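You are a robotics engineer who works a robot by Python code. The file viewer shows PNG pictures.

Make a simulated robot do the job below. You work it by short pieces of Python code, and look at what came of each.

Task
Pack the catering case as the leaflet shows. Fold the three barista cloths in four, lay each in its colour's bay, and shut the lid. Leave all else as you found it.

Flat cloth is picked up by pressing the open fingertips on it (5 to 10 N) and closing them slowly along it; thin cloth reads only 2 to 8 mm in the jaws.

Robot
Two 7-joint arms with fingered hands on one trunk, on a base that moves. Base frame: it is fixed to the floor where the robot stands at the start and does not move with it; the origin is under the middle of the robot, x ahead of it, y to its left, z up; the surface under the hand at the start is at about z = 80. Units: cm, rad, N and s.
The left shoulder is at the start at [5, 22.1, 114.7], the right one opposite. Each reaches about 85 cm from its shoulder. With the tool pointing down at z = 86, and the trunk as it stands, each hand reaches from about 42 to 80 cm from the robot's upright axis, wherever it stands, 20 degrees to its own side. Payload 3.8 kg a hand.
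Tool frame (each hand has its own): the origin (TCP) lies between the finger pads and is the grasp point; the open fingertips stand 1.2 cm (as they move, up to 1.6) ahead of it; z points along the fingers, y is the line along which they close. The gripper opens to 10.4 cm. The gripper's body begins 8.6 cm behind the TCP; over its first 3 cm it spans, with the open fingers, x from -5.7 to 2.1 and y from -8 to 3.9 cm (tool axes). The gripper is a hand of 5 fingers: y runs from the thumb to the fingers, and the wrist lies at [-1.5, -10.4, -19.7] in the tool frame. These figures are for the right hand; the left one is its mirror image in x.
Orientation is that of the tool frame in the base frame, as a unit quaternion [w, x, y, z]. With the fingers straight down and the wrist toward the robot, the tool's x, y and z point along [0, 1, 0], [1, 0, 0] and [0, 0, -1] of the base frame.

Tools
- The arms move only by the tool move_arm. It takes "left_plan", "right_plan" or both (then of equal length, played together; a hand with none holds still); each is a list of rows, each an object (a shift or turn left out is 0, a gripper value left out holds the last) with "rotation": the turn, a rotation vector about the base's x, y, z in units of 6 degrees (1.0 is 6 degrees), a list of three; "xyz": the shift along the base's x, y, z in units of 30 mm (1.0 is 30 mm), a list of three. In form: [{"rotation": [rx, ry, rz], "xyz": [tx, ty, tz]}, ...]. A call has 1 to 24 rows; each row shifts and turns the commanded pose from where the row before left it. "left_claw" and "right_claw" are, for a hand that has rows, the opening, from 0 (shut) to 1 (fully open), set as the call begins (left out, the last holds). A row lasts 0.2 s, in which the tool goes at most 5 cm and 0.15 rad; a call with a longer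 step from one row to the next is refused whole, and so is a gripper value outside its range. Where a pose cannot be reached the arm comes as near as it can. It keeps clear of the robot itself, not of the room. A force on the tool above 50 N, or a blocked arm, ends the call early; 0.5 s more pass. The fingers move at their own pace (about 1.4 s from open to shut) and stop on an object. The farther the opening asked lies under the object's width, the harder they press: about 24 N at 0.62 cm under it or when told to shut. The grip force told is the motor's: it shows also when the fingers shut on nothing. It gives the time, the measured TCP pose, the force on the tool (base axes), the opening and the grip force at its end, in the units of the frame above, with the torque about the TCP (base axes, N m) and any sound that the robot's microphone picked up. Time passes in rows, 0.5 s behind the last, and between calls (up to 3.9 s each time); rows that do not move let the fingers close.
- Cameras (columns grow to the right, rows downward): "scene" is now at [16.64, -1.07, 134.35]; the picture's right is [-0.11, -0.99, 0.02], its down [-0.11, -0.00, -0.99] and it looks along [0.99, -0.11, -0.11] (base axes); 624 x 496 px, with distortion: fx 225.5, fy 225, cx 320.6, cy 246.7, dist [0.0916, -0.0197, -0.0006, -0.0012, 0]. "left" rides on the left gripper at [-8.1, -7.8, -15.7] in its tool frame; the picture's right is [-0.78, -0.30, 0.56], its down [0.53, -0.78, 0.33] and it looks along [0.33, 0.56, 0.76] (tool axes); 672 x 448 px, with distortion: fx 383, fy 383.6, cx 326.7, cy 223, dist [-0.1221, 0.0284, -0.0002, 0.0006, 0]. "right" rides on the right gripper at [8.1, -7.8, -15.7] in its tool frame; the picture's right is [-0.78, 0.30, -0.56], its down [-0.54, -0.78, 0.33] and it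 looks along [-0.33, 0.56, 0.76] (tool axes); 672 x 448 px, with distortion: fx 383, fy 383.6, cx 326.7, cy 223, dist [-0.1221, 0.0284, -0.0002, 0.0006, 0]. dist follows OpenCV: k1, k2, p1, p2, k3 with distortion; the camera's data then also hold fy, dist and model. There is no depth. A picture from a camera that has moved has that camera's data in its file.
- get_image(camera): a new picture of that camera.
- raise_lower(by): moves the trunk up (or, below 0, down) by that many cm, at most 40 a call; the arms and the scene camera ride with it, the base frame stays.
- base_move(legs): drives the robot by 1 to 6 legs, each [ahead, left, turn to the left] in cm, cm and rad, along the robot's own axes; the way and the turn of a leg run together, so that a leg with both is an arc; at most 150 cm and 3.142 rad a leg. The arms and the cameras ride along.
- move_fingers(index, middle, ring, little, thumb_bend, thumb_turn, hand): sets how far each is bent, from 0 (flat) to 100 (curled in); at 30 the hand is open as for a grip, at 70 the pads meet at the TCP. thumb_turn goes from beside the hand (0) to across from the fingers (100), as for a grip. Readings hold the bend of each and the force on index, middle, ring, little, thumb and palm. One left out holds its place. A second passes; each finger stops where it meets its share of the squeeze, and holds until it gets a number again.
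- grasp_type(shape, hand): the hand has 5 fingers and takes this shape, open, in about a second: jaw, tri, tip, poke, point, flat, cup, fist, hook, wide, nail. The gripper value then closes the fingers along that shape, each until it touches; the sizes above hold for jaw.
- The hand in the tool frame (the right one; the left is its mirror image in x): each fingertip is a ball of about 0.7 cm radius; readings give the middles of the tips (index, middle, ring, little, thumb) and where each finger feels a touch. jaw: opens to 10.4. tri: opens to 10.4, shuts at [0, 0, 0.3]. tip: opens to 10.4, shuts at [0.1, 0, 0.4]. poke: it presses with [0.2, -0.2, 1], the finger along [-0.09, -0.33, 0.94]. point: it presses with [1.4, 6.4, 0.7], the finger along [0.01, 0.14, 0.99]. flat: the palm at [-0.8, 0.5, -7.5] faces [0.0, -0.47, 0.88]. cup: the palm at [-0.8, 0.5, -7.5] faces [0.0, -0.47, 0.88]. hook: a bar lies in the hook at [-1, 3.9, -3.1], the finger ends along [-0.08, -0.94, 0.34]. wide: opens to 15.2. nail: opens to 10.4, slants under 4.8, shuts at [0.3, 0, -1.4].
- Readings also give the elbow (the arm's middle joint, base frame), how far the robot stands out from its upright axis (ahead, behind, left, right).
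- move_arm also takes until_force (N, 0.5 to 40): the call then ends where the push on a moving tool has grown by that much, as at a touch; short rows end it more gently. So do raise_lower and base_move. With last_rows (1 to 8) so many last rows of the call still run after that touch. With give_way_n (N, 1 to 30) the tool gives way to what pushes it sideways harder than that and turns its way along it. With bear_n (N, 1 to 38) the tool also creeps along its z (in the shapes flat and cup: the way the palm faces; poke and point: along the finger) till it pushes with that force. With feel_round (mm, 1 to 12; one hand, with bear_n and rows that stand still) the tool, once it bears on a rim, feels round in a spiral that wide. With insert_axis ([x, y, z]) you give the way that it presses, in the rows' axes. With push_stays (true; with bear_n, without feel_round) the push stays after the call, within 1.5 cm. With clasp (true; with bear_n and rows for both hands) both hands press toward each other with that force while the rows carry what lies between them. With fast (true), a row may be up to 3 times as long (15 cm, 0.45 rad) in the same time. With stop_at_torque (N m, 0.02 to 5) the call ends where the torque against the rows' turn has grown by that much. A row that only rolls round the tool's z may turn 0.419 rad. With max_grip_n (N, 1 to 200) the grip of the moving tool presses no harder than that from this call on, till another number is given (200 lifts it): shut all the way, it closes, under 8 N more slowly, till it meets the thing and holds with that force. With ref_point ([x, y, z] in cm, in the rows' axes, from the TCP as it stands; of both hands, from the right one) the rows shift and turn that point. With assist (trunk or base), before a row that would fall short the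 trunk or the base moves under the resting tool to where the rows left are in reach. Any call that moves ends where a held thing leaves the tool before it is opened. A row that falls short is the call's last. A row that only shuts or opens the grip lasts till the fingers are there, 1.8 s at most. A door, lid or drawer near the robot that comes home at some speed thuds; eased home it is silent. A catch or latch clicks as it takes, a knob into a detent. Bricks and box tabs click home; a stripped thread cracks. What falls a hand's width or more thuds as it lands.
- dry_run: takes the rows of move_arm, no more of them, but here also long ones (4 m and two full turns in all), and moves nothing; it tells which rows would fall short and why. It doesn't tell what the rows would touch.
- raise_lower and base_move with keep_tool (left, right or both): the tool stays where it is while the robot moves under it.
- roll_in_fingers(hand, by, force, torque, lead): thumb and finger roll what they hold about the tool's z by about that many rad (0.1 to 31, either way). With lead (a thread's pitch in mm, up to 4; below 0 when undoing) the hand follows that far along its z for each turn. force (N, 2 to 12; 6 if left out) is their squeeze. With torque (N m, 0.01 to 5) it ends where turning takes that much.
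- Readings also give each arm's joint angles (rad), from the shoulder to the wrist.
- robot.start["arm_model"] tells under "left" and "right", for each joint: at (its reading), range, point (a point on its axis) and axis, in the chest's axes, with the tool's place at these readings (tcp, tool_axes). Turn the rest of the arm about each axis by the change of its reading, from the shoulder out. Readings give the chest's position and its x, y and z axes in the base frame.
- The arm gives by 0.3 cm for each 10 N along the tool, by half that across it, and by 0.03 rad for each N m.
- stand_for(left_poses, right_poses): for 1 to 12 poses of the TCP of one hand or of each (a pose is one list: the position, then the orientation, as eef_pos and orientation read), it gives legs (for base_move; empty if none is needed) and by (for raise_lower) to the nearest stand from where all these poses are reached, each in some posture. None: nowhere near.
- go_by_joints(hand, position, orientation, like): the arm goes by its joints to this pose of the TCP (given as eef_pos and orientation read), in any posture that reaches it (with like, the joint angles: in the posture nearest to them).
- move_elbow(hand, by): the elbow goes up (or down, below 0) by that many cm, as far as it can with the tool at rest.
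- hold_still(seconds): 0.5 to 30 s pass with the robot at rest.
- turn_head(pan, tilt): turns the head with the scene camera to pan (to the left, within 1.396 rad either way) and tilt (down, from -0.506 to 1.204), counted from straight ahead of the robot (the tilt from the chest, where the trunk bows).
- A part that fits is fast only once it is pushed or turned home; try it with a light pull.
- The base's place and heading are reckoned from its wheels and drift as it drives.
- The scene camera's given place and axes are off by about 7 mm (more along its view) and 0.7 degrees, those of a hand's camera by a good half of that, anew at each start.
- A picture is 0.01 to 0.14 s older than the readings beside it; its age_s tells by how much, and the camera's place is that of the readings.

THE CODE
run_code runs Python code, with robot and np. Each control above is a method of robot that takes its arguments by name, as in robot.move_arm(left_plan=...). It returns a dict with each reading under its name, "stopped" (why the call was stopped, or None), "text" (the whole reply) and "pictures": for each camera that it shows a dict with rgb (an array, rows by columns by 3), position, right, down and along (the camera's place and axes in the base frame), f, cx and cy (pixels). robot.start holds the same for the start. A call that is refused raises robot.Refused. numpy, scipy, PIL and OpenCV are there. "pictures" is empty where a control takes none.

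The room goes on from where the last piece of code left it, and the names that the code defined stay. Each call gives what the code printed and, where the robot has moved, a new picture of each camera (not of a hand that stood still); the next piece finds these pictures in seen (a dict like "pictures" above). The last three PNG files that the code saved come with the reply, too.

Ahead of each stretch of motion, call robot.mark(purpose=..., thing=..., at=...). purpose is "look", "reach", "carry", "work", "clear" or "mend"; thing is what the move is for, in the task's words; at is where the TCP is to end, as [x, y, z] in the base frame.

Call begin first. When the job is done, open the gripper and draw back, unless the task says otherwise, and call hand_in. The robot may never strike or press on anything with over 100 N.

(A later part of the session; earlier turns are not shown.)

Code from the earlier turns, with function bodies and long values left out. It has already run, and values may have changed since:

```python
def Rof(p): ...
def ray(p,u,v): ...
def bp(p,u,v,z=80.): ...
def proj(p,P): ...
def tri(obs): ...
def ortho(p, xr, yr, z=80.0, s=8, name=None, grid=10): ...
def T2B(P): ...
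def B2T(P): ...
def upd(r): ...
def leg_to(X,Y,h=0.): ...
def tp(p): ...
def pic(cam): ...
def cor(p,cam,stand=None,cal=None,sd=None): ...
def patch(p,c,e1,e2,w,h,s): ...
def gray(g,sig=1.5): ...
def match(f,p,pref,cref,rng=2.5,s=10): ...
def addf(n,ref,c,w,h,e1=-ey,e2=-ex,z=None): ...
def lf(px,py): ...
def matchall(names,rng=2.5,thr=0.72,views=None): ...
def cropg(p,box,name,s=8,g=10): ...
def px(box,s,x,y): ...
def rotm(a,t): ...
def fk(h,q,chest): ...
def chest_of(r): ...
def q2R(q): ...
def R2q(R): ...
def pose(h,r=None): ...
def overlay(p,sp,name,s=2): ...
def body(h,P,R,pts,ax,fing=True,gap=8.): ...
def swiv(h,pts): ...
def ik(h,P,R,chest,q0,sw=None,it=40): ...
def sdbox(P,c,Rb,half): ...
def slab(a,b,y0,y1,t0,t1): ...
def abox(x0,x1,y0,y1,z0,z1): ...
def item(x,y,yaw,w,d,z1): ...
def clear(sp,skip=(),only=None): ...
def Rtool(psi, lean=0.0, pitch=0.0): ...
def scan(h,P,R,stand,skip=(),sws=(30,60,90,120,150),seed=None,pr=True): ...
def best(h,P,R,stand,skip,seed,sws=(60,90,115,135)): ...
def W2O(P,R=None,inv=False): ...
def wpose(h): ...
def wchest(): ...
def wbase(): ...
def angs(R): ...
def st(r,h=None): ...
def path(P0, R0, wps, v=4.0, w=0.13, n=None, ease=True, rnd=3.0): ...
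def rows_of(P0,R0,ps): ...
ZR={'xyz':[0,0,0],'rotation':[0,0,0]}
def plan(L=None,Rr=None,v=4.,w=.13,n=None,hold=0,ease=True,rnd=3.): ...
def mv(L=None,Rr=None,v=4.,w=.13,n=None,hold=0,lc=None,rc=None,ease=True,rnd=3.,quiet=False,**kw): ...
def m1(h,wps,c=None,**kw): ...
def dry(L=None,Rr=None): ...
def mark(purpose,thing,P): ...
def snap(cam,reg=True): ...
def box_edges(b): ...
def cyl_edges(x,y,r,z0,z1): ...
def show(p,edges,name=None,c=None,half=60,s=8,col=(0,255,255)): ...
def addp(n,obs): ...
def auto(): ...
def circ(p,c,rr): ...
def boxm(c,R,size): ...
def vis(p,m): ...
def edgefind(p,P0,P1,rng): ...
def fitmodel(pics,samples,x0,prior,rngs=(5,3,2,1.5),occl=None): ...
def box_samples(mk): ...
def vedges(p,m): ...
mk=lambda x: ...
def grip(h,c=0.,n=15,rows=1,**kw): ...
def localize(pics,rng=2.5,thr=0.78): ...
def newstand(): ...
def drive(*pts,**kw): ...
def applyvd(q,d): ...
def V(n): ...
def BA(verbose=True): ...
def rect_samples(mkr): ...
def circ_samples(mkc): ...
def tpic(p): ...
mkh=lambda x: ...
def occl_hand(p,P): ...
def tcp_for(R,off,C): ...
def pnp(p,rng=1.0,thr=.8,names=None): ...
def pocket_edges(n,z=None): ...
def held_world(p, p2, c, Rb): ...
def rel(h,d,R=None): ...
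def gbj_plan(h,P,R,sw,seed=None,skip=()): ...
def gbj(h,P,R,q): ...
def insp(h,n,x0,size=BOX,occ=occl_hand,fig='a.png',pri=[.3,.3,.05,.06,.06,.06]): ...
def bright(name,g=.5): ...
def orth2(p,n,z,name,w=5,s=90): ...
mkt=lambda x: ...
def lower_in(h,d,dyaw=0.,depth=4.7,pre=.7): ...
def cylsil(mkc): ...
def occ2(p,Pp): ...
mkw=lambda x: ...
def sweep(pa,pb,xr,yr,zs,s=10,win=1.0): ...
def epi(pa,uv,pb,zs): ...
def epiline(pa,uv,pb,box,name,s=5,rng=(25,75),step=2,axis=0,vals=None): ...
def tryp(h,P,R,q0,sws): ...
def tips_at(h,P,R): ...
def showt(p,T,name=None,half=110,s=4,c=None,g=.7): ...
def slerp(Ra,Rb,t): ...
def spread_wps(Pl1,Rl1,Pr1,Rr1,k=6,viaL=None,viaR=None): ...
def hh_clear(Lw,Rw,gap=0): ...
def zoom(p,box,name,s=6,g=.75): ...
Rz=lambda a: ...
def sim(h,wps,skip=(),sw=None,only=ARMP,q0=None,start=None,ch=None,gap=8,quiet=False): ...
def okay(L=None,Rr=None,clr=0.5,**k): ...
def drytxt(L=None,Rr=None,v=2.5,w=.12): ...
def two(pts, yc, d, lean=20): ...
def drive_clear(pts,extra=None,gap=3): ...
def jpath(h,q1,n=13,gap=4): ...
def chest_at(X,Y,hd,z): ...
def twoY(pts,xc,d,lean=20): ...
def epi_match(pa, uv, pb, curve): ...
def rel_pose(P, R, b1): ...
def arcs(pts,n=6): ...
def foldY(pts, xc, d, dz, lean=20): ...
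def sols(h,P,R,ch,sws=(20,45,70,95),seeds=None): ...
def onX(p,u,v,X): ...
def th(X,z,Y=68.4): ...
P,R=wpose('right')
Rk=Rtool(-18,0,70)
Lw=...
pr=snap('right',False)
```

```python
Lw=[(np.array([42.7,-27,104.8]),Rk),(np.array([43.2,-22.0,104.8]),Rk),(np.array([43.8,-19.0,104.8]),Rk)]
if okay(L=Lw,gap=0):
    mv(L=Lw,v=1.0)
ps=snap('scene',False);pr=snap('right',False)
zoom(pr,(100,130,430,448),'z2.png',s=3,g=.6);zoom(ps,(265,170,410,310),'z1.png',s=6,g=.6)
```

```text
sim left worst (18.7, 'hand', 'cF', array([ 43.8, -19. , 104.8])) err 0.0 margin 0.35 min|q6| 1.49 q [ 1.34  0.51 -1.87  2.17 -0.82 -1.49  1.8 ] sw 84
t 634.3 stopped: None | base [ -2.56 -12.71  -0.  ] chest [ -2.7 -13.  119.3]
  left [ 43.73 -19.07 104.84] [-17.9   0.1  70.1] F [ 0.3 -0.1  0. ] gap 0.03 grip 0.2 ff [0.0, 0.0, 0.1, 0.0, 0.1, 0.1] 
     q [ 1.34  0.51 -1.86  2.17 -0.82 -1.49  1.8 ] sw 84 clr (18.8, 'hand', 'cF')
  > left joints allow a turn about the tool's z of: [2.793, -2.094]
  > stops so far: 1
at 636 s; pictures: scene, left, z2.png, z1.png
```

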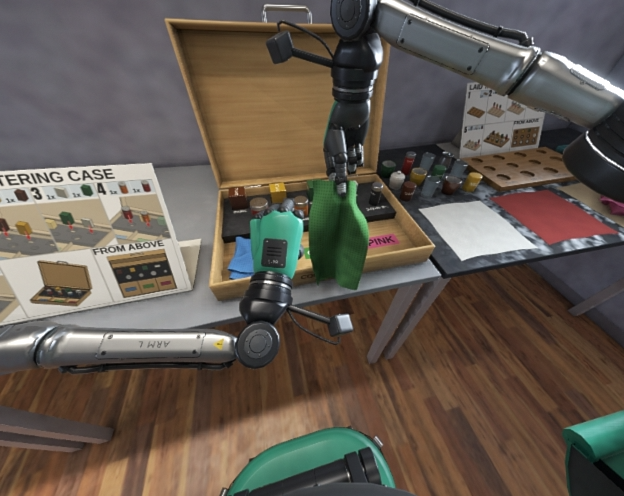

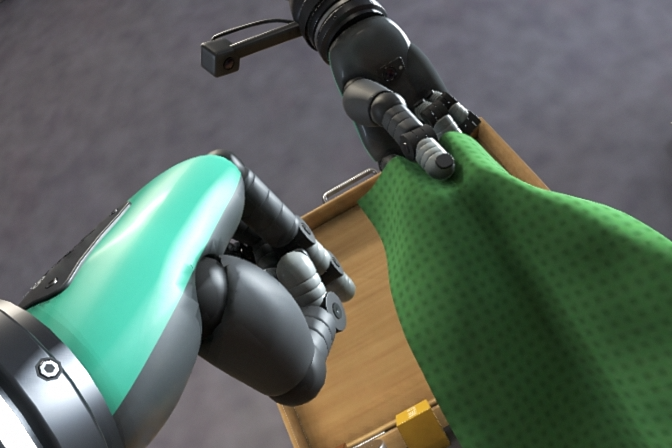

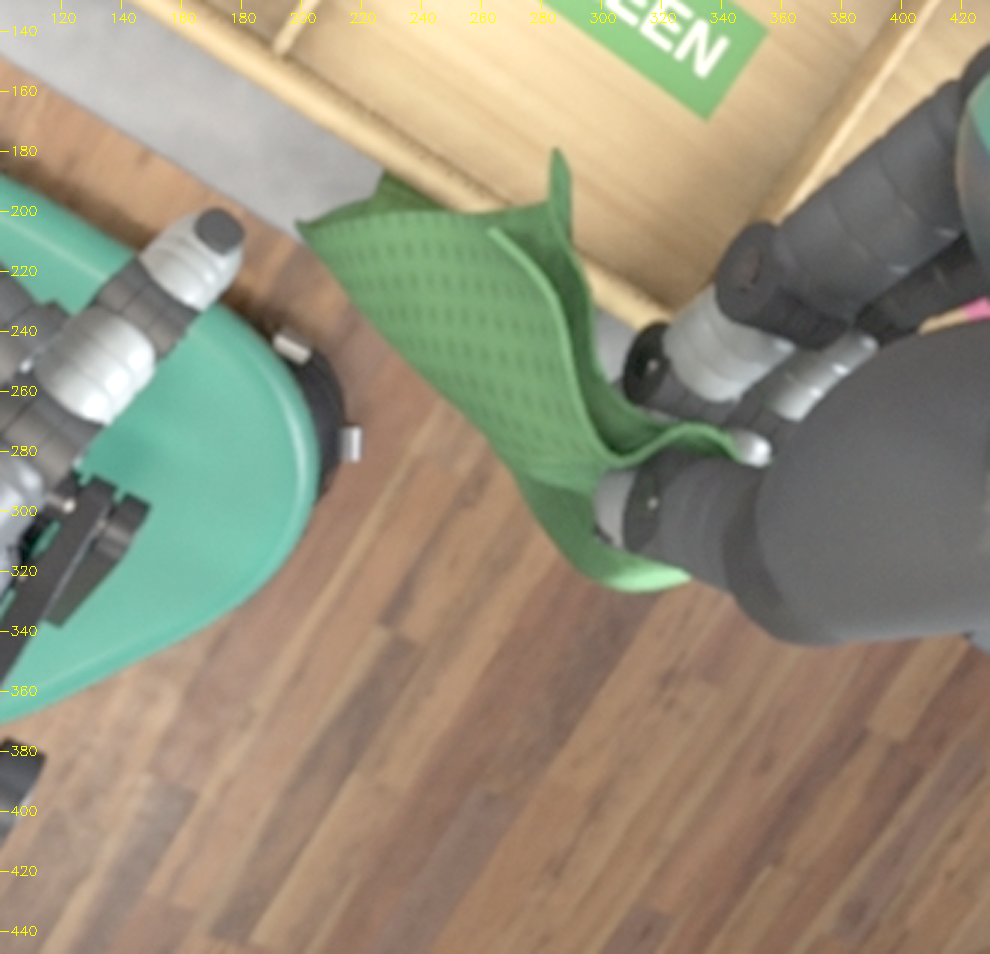

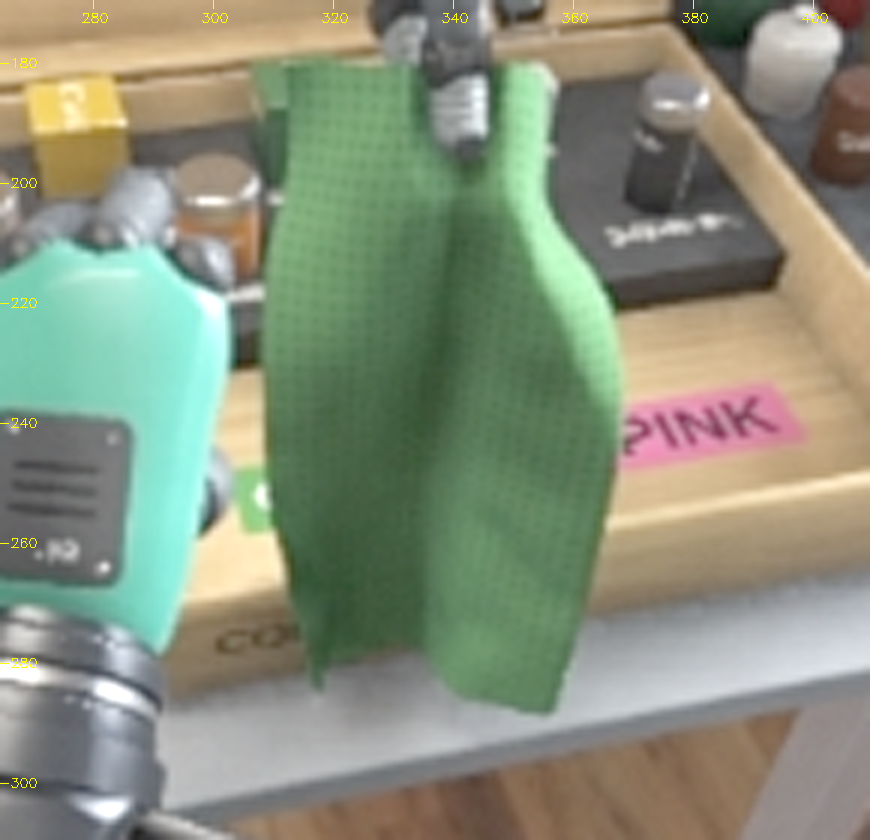

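```python
yb=-27.3
Rw=[(np.array([52.5,yb,102.]),Rtool(0,0,-36)),(np.array([58,yb,97.]),Rtool(0,0,-28)),(np.array([62,yb,95.5]),Rtool(0,0,-20))]
Lw=[(np.array([44.,-9,105.]),Rtool(-35,0,40)),(np.array([50.,-2,104.]),Rtool(-65,0,10)),(np.array([53.,0,103.]),Rtool(-85,0,0))]
ok=okay(Lw,Rw,gap=0);hh_clear(Lw,Rw)
if ok:
    mark('work','fold the green cloth in four in its bay',Rw[-1][0])
    mv(Lw,Rw,v=1.6,w=.13)
ps=snap('scene',False);pr=snap('right',False);pl_=snap('left',False)
zoom(ps,(265,170,410,310),'z1.png',s=6,g=.6)
```

```text
sim left worst (9.7, 'hand', 'leaflet', array([ 53.,   0., 103.])) err 0.02 margin 0.1 min|q6| 0.15 q [ 1.95  0.69 -1.9   1.31  2.37 -1.12 -1.07] sw 104
sim right worst (9.1, 'hand', 'cinn', array([ 62. , -27.3,  95.5])) err 0.0 margin 0.23 min|q6| 1.31 q [ 1.63  0.41 -1.54  0.96  1.37 -1.31  0.58] sw 88
hand-hand (np.float64(7.2), 'fing', 'fing', 0) dist 10.4 29.7
t 641.6 stopped: None | base [ -2.56 -12.71  -0.  ] chest [ -2.7 -13.  119.4]
  left [ 53.01   0.04 102.83] [-85.   -0.1  -0.3] F [-0.1  0.3 -0.1] gap 0.03 grip 0.0 ff [0.0, 0.0, 0.1, 0.1, 0.0, 0.0] 
     q [ 1.4   0.64 -1.03  1.31  1.76 -1.47 -0.88] sw 65 clr (9.5, 'hand', 'leaflet')
  right [ 62.08 -27.28  95.53] [  0.4  -0.1 -19.8] F [ 0.6  0.4 -0.2] gap 0.0 grip 20.1 ff [0.0, 0.0, 0.1, 0.0, 0.1, 0.0] 
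     q [ 1.62  0.41 -1.53  0.94  1.37 -1.31  0.56] sw 88 clr (9.1, 'hand', 'cinn')
  > left joints allow a turn about the tool's z of: [1.047, -3.84]
  > right joints allow a turn about the tool's z of: [0.873, -0.873]
  > stops so far: 1
at 642 s; pictures: scene, right, left, z1.png
```

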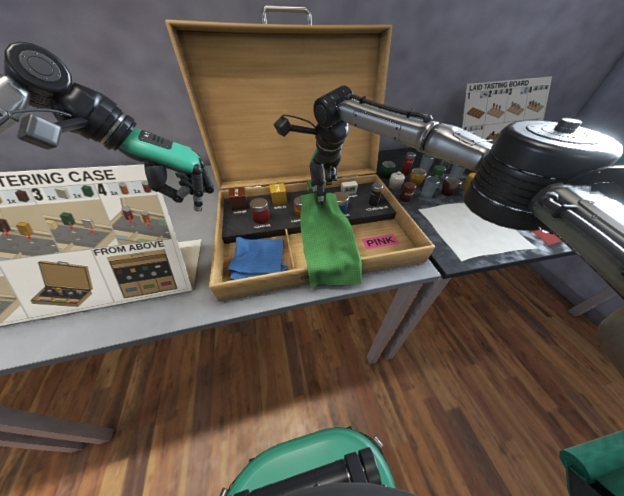

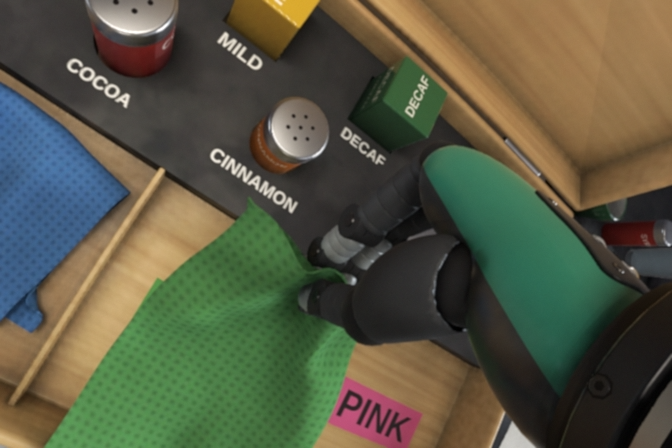

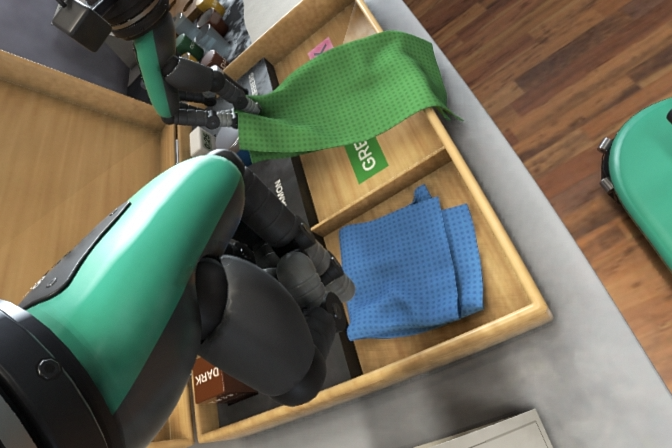

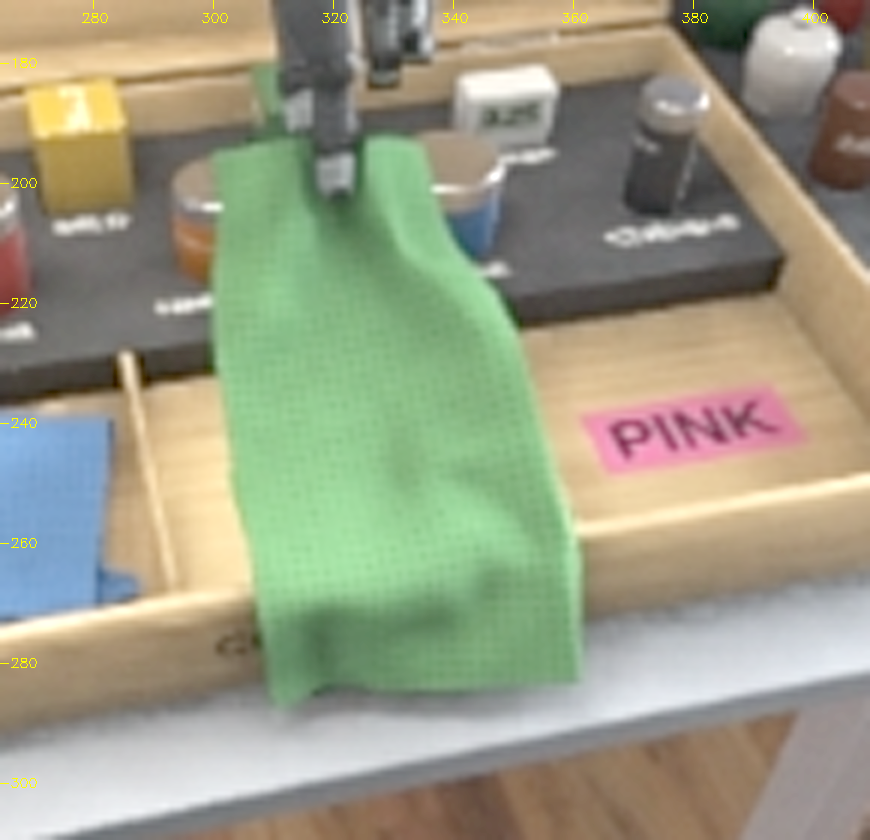

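```python
Rw=[(np.array([66.0,yb,95.3]),Rtool(0,0,-10))]
if okay(Rr=Rw,gap=0):
    mv(Rr=Rw,v=.6,w=.05)
ps=snap('scene',False);pl_=snap('left',False)
zoom(ps,(265,170,410,310),'z1.png',s=6,g=.6);zoom(pl_,(200,10,480,220),'z2.png',s=4,g=.6)
```

```text
sim right worst (9.0, 'hand', 'cinn', array([ 63.4, -27.3,  95.5])) err 0.0 margin 0.75 min|q6| 1.15 q [ 1.61  0.4  -1.55  0.94  1.27 -1.15  0.61] sw 88
t 644.0 stopped: None | base [ -2.56 -12.71  -0.  ] chest [ -2.7 -13.  119.4]
  right [ 66.19 -27.35  95.32] [  0.   -0.2 -10. ] F [0.9 0.4 0.2] gap 0.0 grip 20.4 ff [0.0, 0.0, 0.0, 0.0, 0.0, 0.1] 
     q [ 1.61  0.4  -1.53  0.93  1.26 -1.15  0.6 ] sw 88 clr (9.3, 'hand', 'cinn')
  > right joints allow a turn about the tool's z of: [0.873, -0.698]
  > stops so far: 1
at 645 s; pictures: scene, right, z1.png, z2.png
```

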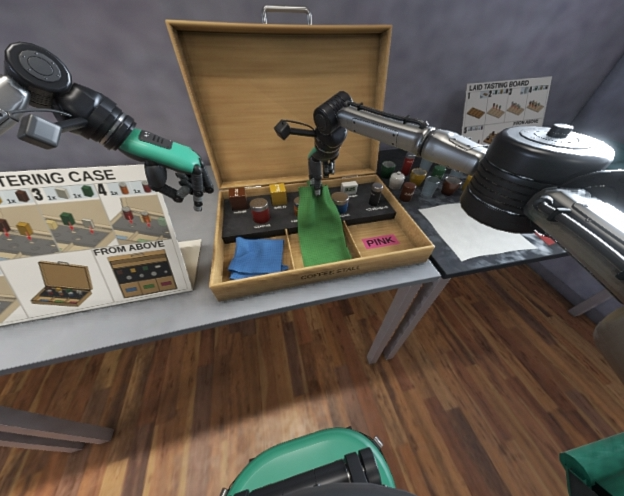

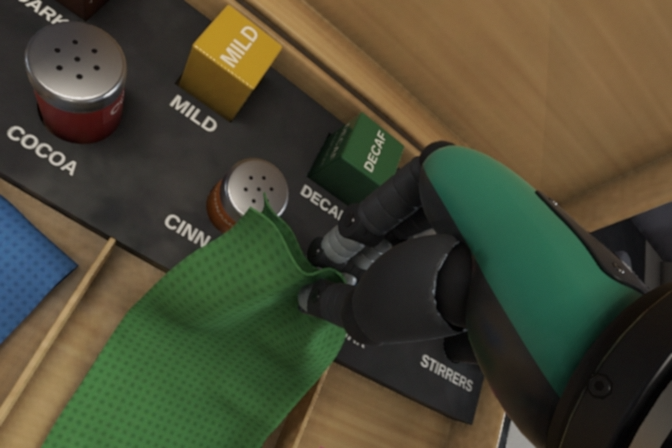

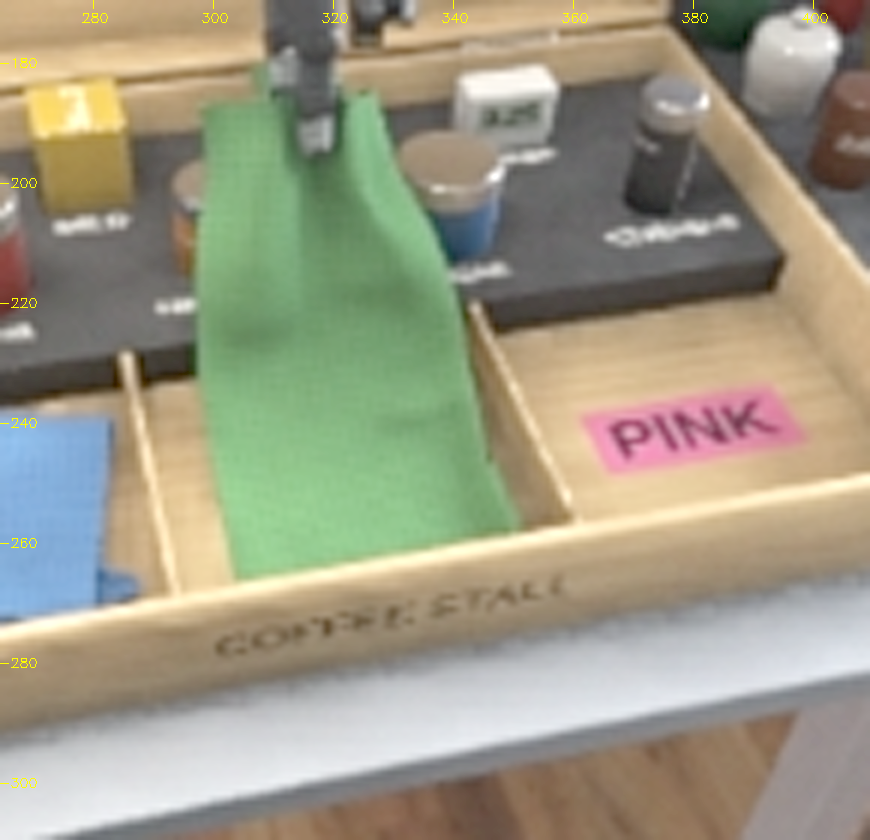

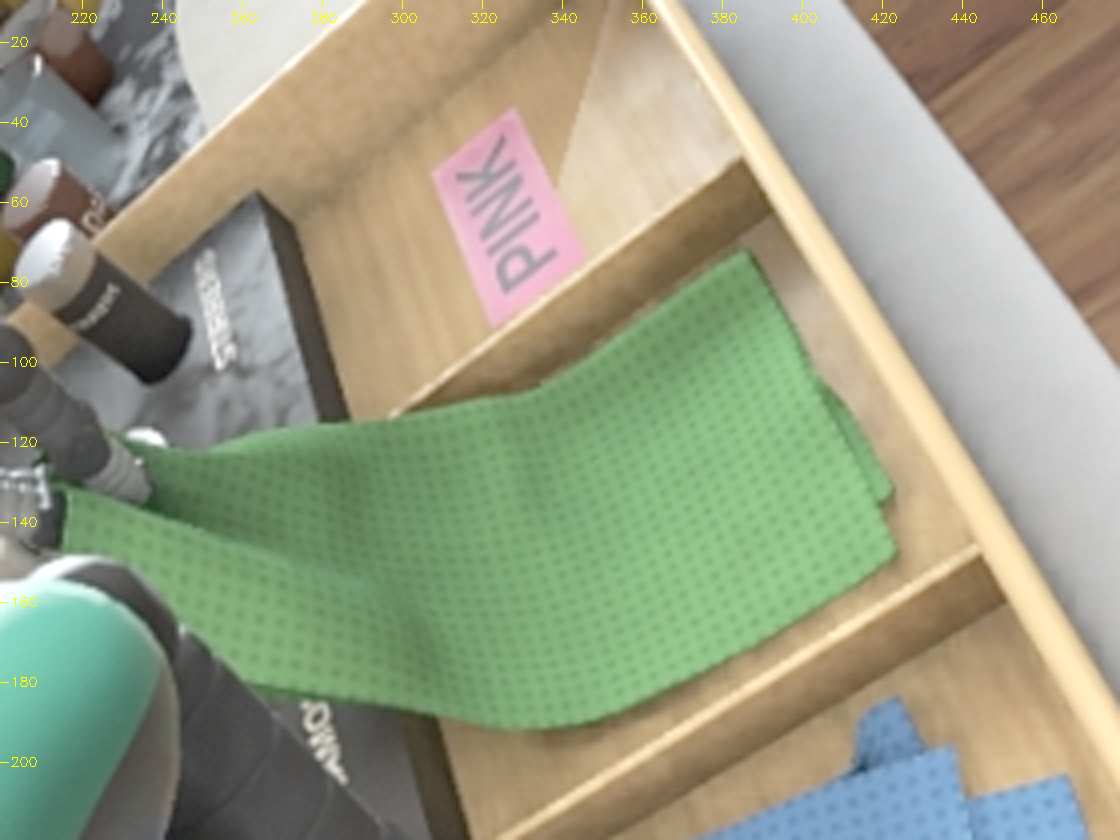

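```python
ortho(pl_,(42,70),(-42,-12),81.4,28,'o1.png',5)
for n,uv in[('inner',(423,147)),('outer',(422,133)),('spine',(386,72))]: print(n,np.round(bp(pl_,*uv,81.4),1))
pr=snap('right',False)
print(tri([(pl_,215.5,143),(pr,250,208)]),tri([(ps,298.5,186.5),(pr,250,208)]),wpose('right')[0])
```

```text
inner [ 48.5 -21.2  81.4]
outer [ 47.8 -23.1  81.4]
spine [ 48.2 -35.7  81.4]
(array([ 65.09, -22.42,  98.81]), [array([-4.8,  4. ]), array([-3. , 17.5])]) (array([ 66.57, -22.66,  96.71]), [array([-0.4,  0.1]), array([2.5, 1.5])]) [ 66.19 -27.35  95.32]
at 645 s; pictures: o1.png
```

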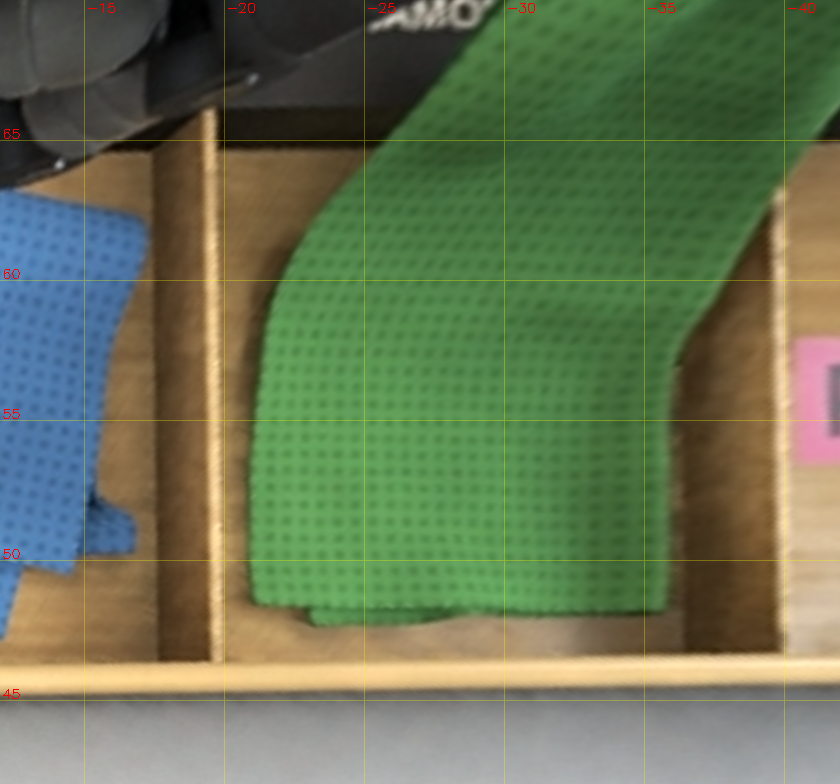

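```python
R0_=Rtool(0,0,0)
Rw=[(np.array([64.6,-27.8,93.2]),Rtool(0,0,-6)),(np.array([60.2,-28.2,92.2]),R0_),(np.array([56.7,-28.4,89.7]),Rtool(0,0,4)),(np.array([53.4,-28.4,86.3]),Rtool(0,0,4))]
if okay(Rr=Rw,gap=0):
    mv(Rr=Rw,v=1.1,w=.06,rnd=1.5)
ps=snap('scene',False);pl_=snap('left',False)
zoom(ps,(265,170,410,310),'z1.png',s=6,g=.6);zoom(pl_,(260,10,480,220),'z2.png',s=4,g=.6)
```

```text
sim right worst (6.4, 'hand', 'cF', array([ 53.4, -28.4,  86.3])) err 0.0 margin 0.69 min|q6| 1.02 q [ 1.44  0.87 -1.7   1.82  0.64 -1.02  1.3 ] sw 92
t 648.4 stopped: None | base [ -2.56 -12.71  -0.  ] chest [ -2.7 -13.1 119.2]
  right [ 53.29 -28.61  86.33] [-0.2  0.2  3.7] F [-0.9 -0.3 -0.9] gap 0.0 grip 20.4 ff [0.0, 0.0, 0.0, 0.0, 0.0, 0.0] 
     q [ 1.46  0.87 -1.7   1.83  0.65 -1.03  1.3 ] sw 93 clr (6.4, 'hand', 'cF')
  > right joints allow a turn about the tool's z of: [2.443, -0.698]
  > stops so far: 1
at 649 s; pictures: scene, right, z1.png, z2.png
```

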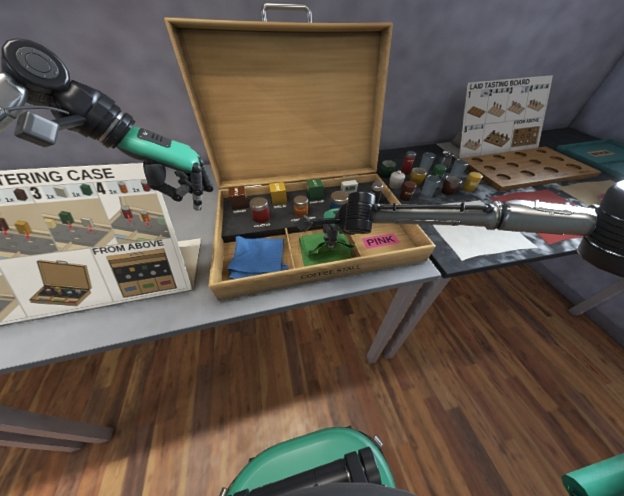

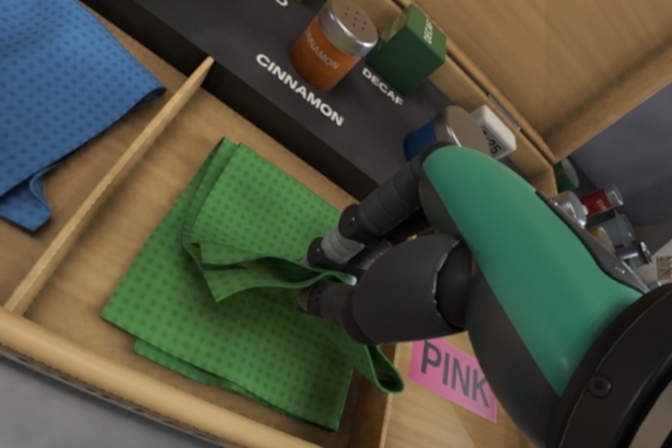

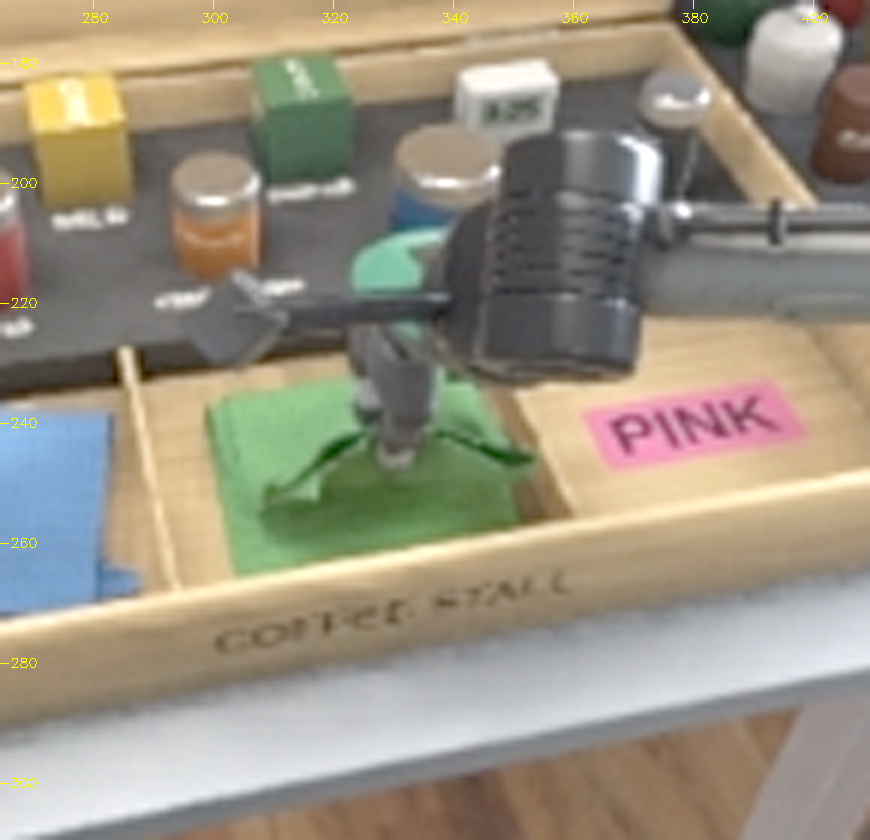

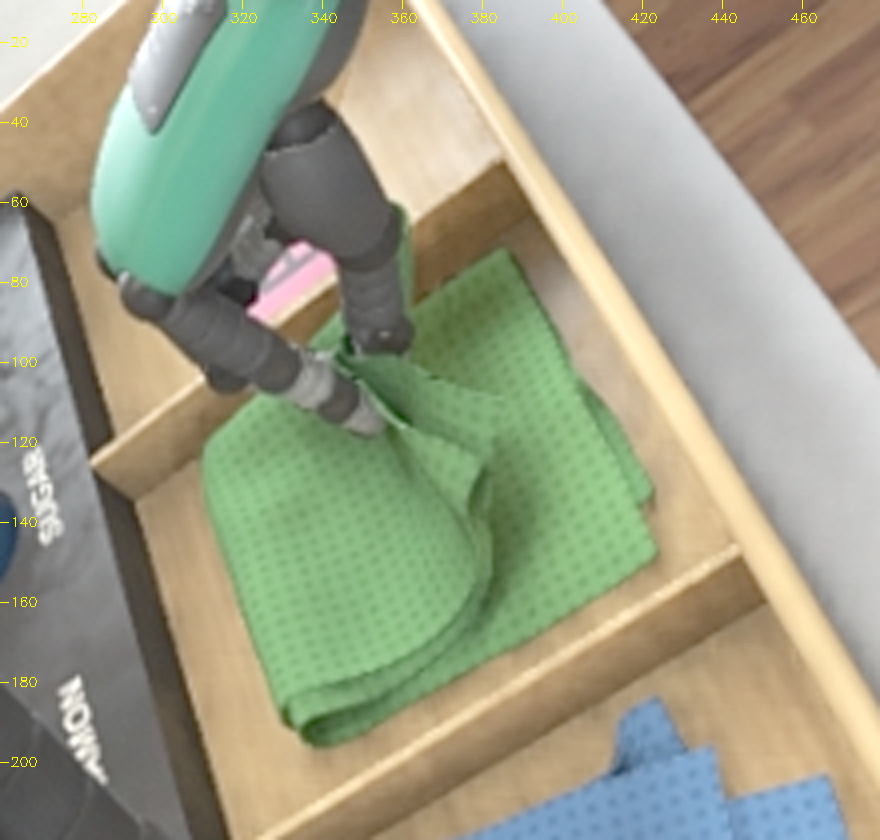

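```python
pr=snap('right',False)
ortho(pr,(42,70),(-42,-12),81.8,28,'o1.png',5)
print(tri([(pl_,330,187),(pr,223,139)]),tri([(ps,299,237),(pr,223,139)]))
print('inner top',tri([(pl_,386,109),(pr,217,301)]),'outer top',tri([(pl_,379,124),(pr,200,265)]))
print('spine top',tri([(ps,353,246),(pr,402,390)]))
for n,uv in[('inner',(102,315)),('outer',(135,351)),('spine',(337,430))]: print(n,np.round(bp(pr,*uv,81.5),1))
```

```text
(array([ 60.01, -21.32,  83.8 ]), [array([3.7, 0.7]), array([ 6.7, -4.3])]) (array([ 59.13, -21.11,  84.19]), [array([0.1, 0.1]), array([-0.1, -0.7])])
inner top (array([ 49.56, -24.24,  87.07]), [array([0.1, 0. ]), array([ 0.1, -0.1])]) outer top (array([ 50.87, -23.13,  86.72]), [array([ 1.8, -0.1]), array([ 3.7, -3.4])])
spine top (array([ 49.92, -34.46,  86.97]), [array([ 0. , -0.1]), array([-0.5,  0.2])])
inner [ 48.4 -20.9  81.5]
outer [ 47.6 -23.   81.5]
spine [ 48.1 -35.1  81.5]
at 649 s; pictures: o1.png
```

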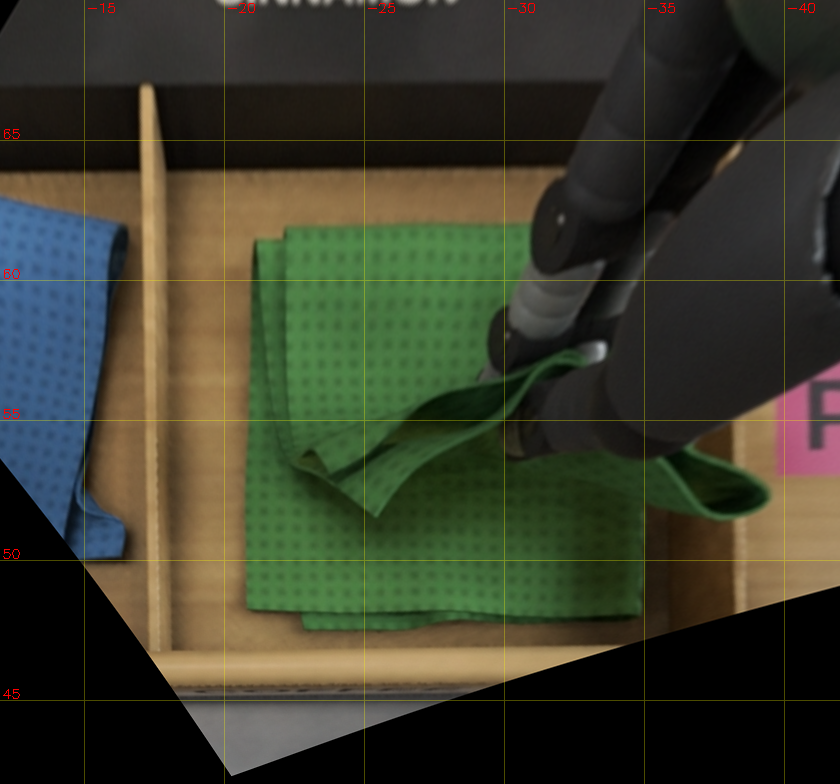

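```python
Rw=[(np.array([52.1,-28.3,84.6]),Rtool(0,0,3)),(np.array([51.5,-28.3,83.3]),Rtool(0,0,2))]
if okay(Rr=Rw,gap=0):
    mv(Rr=Rw,v=.7,until_force=4)
pr=snap('right',False);pl_=snap('left',False)
ortho(pr,(42,70),(-42,-12),81.8,28,'o1.png',5);zoom(pl_,(260,10,480,220),'z2.png',s=4,g=.6)
```

```text
sim right worst (3.1, 'hand', 'cF', array([ 51.5, -28.3,  83.3])) err 0.0 margin 0.67 min|q6| 1.01 q [ 1.41  0.86 -1.73  1.84  0.61 -1.01  1.34] sw 93
t 650.7 stopped: None | base [ -2.56 -12.71  -0.  ] chest [ -2.7 -13.1 119.2]
  right [ 51.38 -28.02  83.28] [ 0.4 -0.3  2.2] F [-0.   0.3  1.3] gap 0.0 grip 20.1 ff [0.1, 0.0, 0.0, 0.1, 0.0, 0.1] 
     q [ 1.4   0.87 -1.72  1.84  0.6  -1.01  1.34] sw 93 clr (3.0, 'hand', 'cF')
  > right joints allow a turn about the tool's z of: [2.269, -0.698]
  > stops so far: 1
at 651 s; pictures: scene, right, o1.png, z2.png
```

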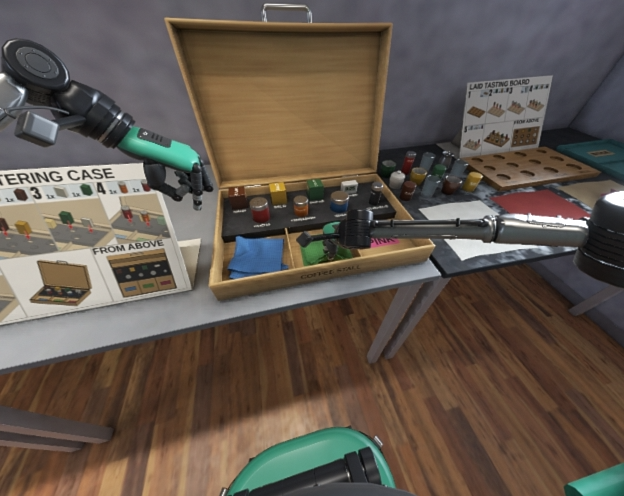

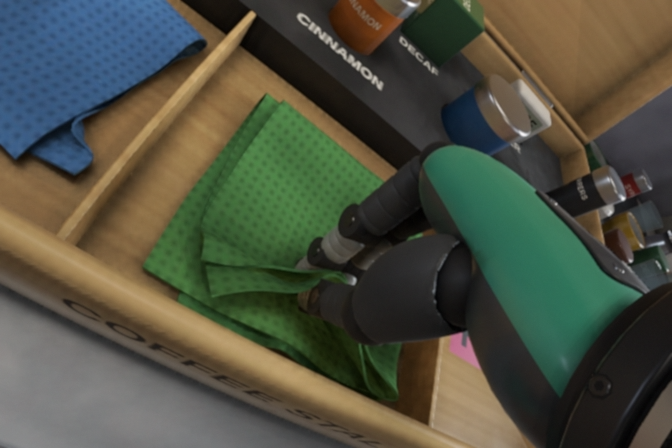

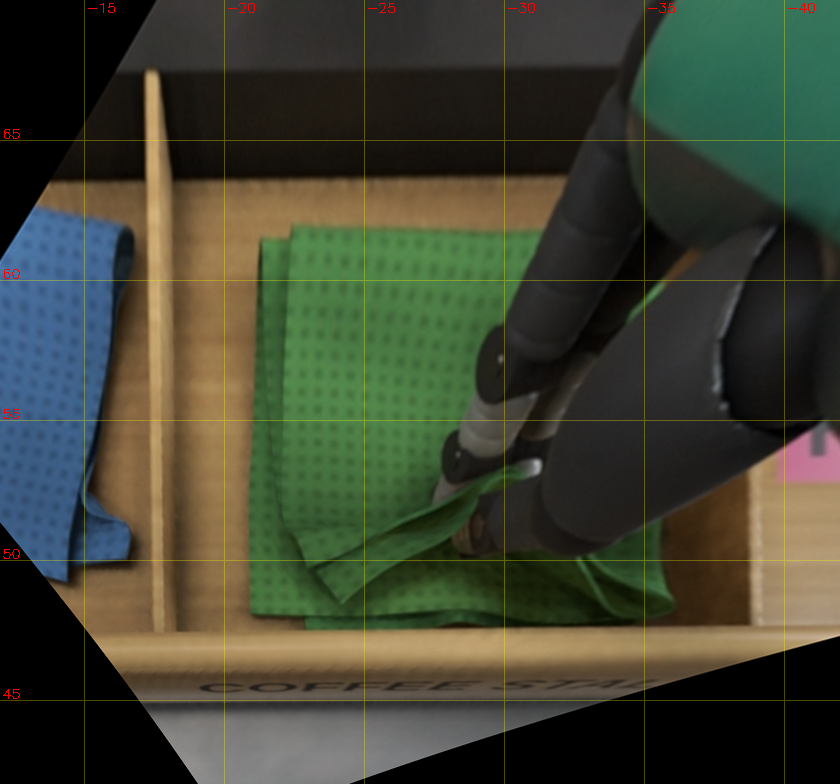

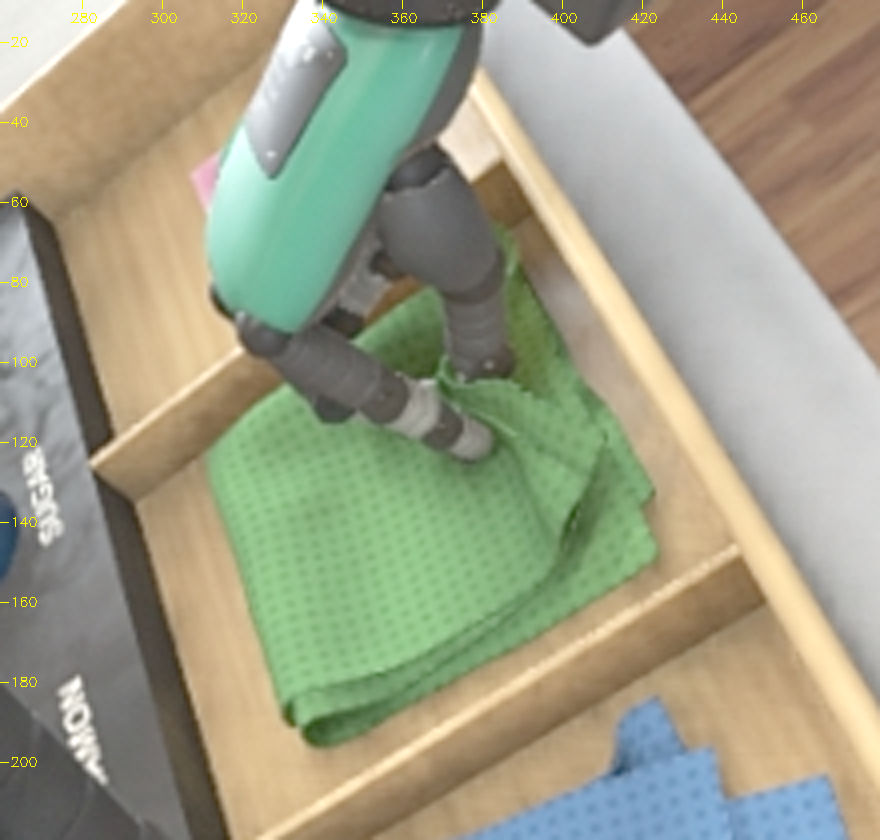

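```python
P=wpose('right')[0]
Rw=[(P+[0,0,1.4],R0_),(P+[-.8,0,3.5],R0_),(P+[0,0,10],R0_)]
if okay(Rr=Rw,gap=3):
    mark('clear','green cloth',Rw[-1][0])
    upd(robot.move_arm(right_plan=[ZR],right_claw=.28))
    mv(Rr=Rw,v=1.2,rnd=1)
pr=snap('right',False);pl_=snap('left',False)
ortho(pr,(42,70),(-42,-12),81.8,28,'o1.png',5);zoom(pl_,(260,10,480,220),'z2.png',s=4,g=.6)
```

```text
sim right worst (4.5, 'hand', 'cF', array([ 51.2, -28. ,  84.9])) err 0.0 margin 0.58 min|q6| 1.05 q [ 1.57  0.91 -1.63  1.93  0.87 -1.17  1.19] sw 91
t 654.7 stopped: None | base [ -2.56 -12.71  -0.  ] chest [ -2.7 -13.  119.1]
  right [ 51.58 -28.12  93.32] [-0.3  0.   0.3] F [-0.5 -0.1  0.6] gap 3.0 grip 0.1 ff [0.0, 0.0, 0.0, 0.0, 0.0, 0.0] 
     q [ 1.6   0.91 -1.65  1.93  0.87 -1.17  1.2 ] sw 92 clr (12.0, 'hand', 'cF')
  > right joints allow a turn about the tool's z of: [2.269, -3.491]
  > stops so far: 1
at 655 s; pictures: scene, right, o1.png, z2.png
```

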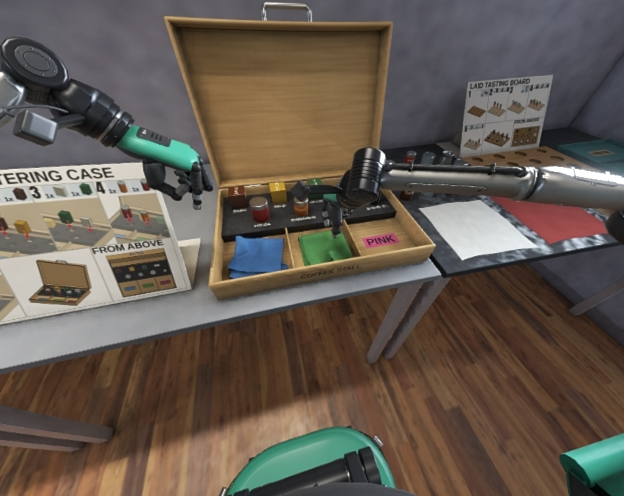

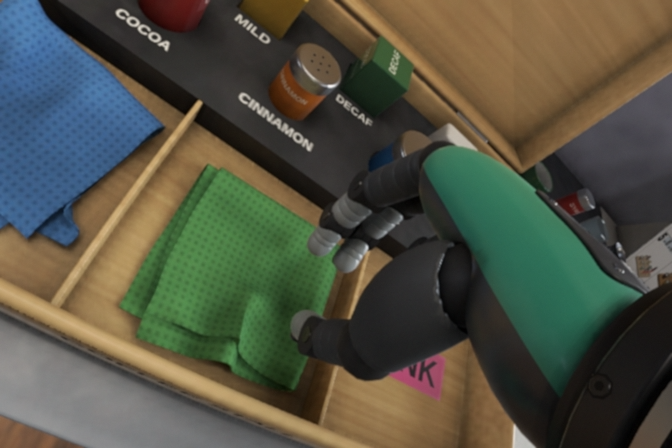

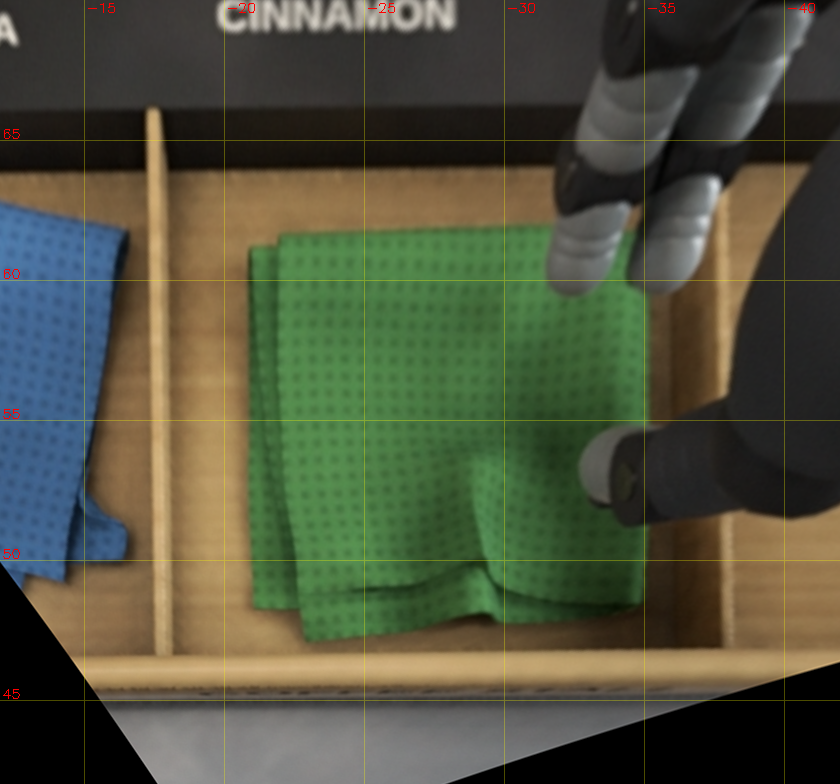

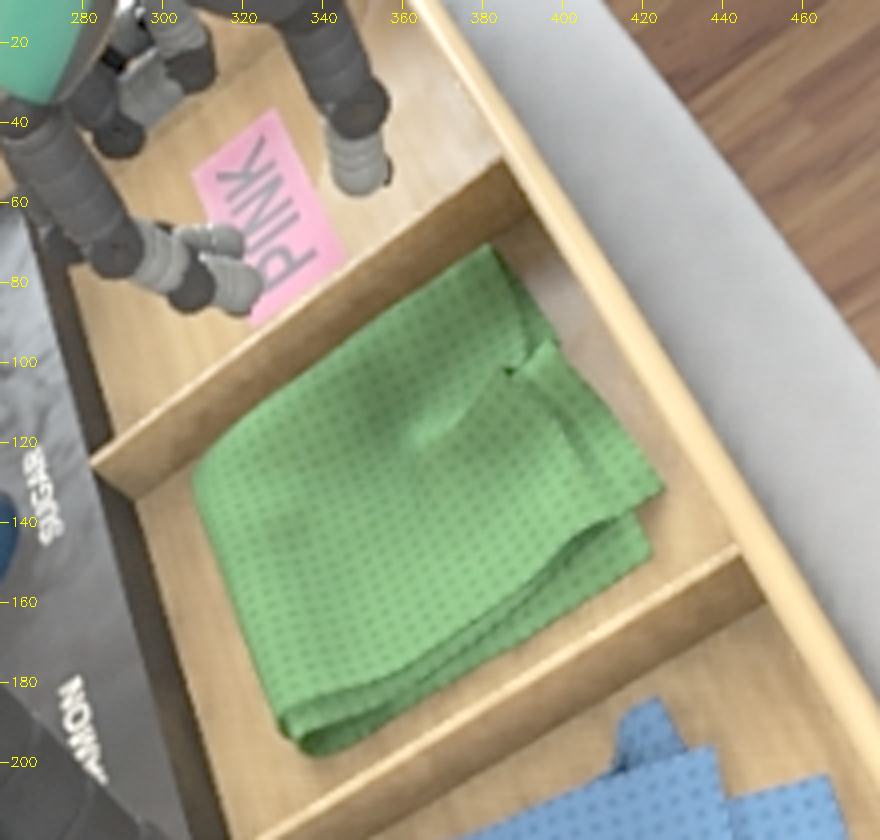

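```python
ortho(pl_,(42,70),(-22,6),81.8,34,'o1.png',5);ortho(pr,(42,70),(-22,6),81.8,34,'o2.png',5)
zoom(pl_,(330,160,520,350),'z2.png',s=5,g=.6)
```

```text
at 655 s; pictures: o1.png, o2.png, z2.png
```

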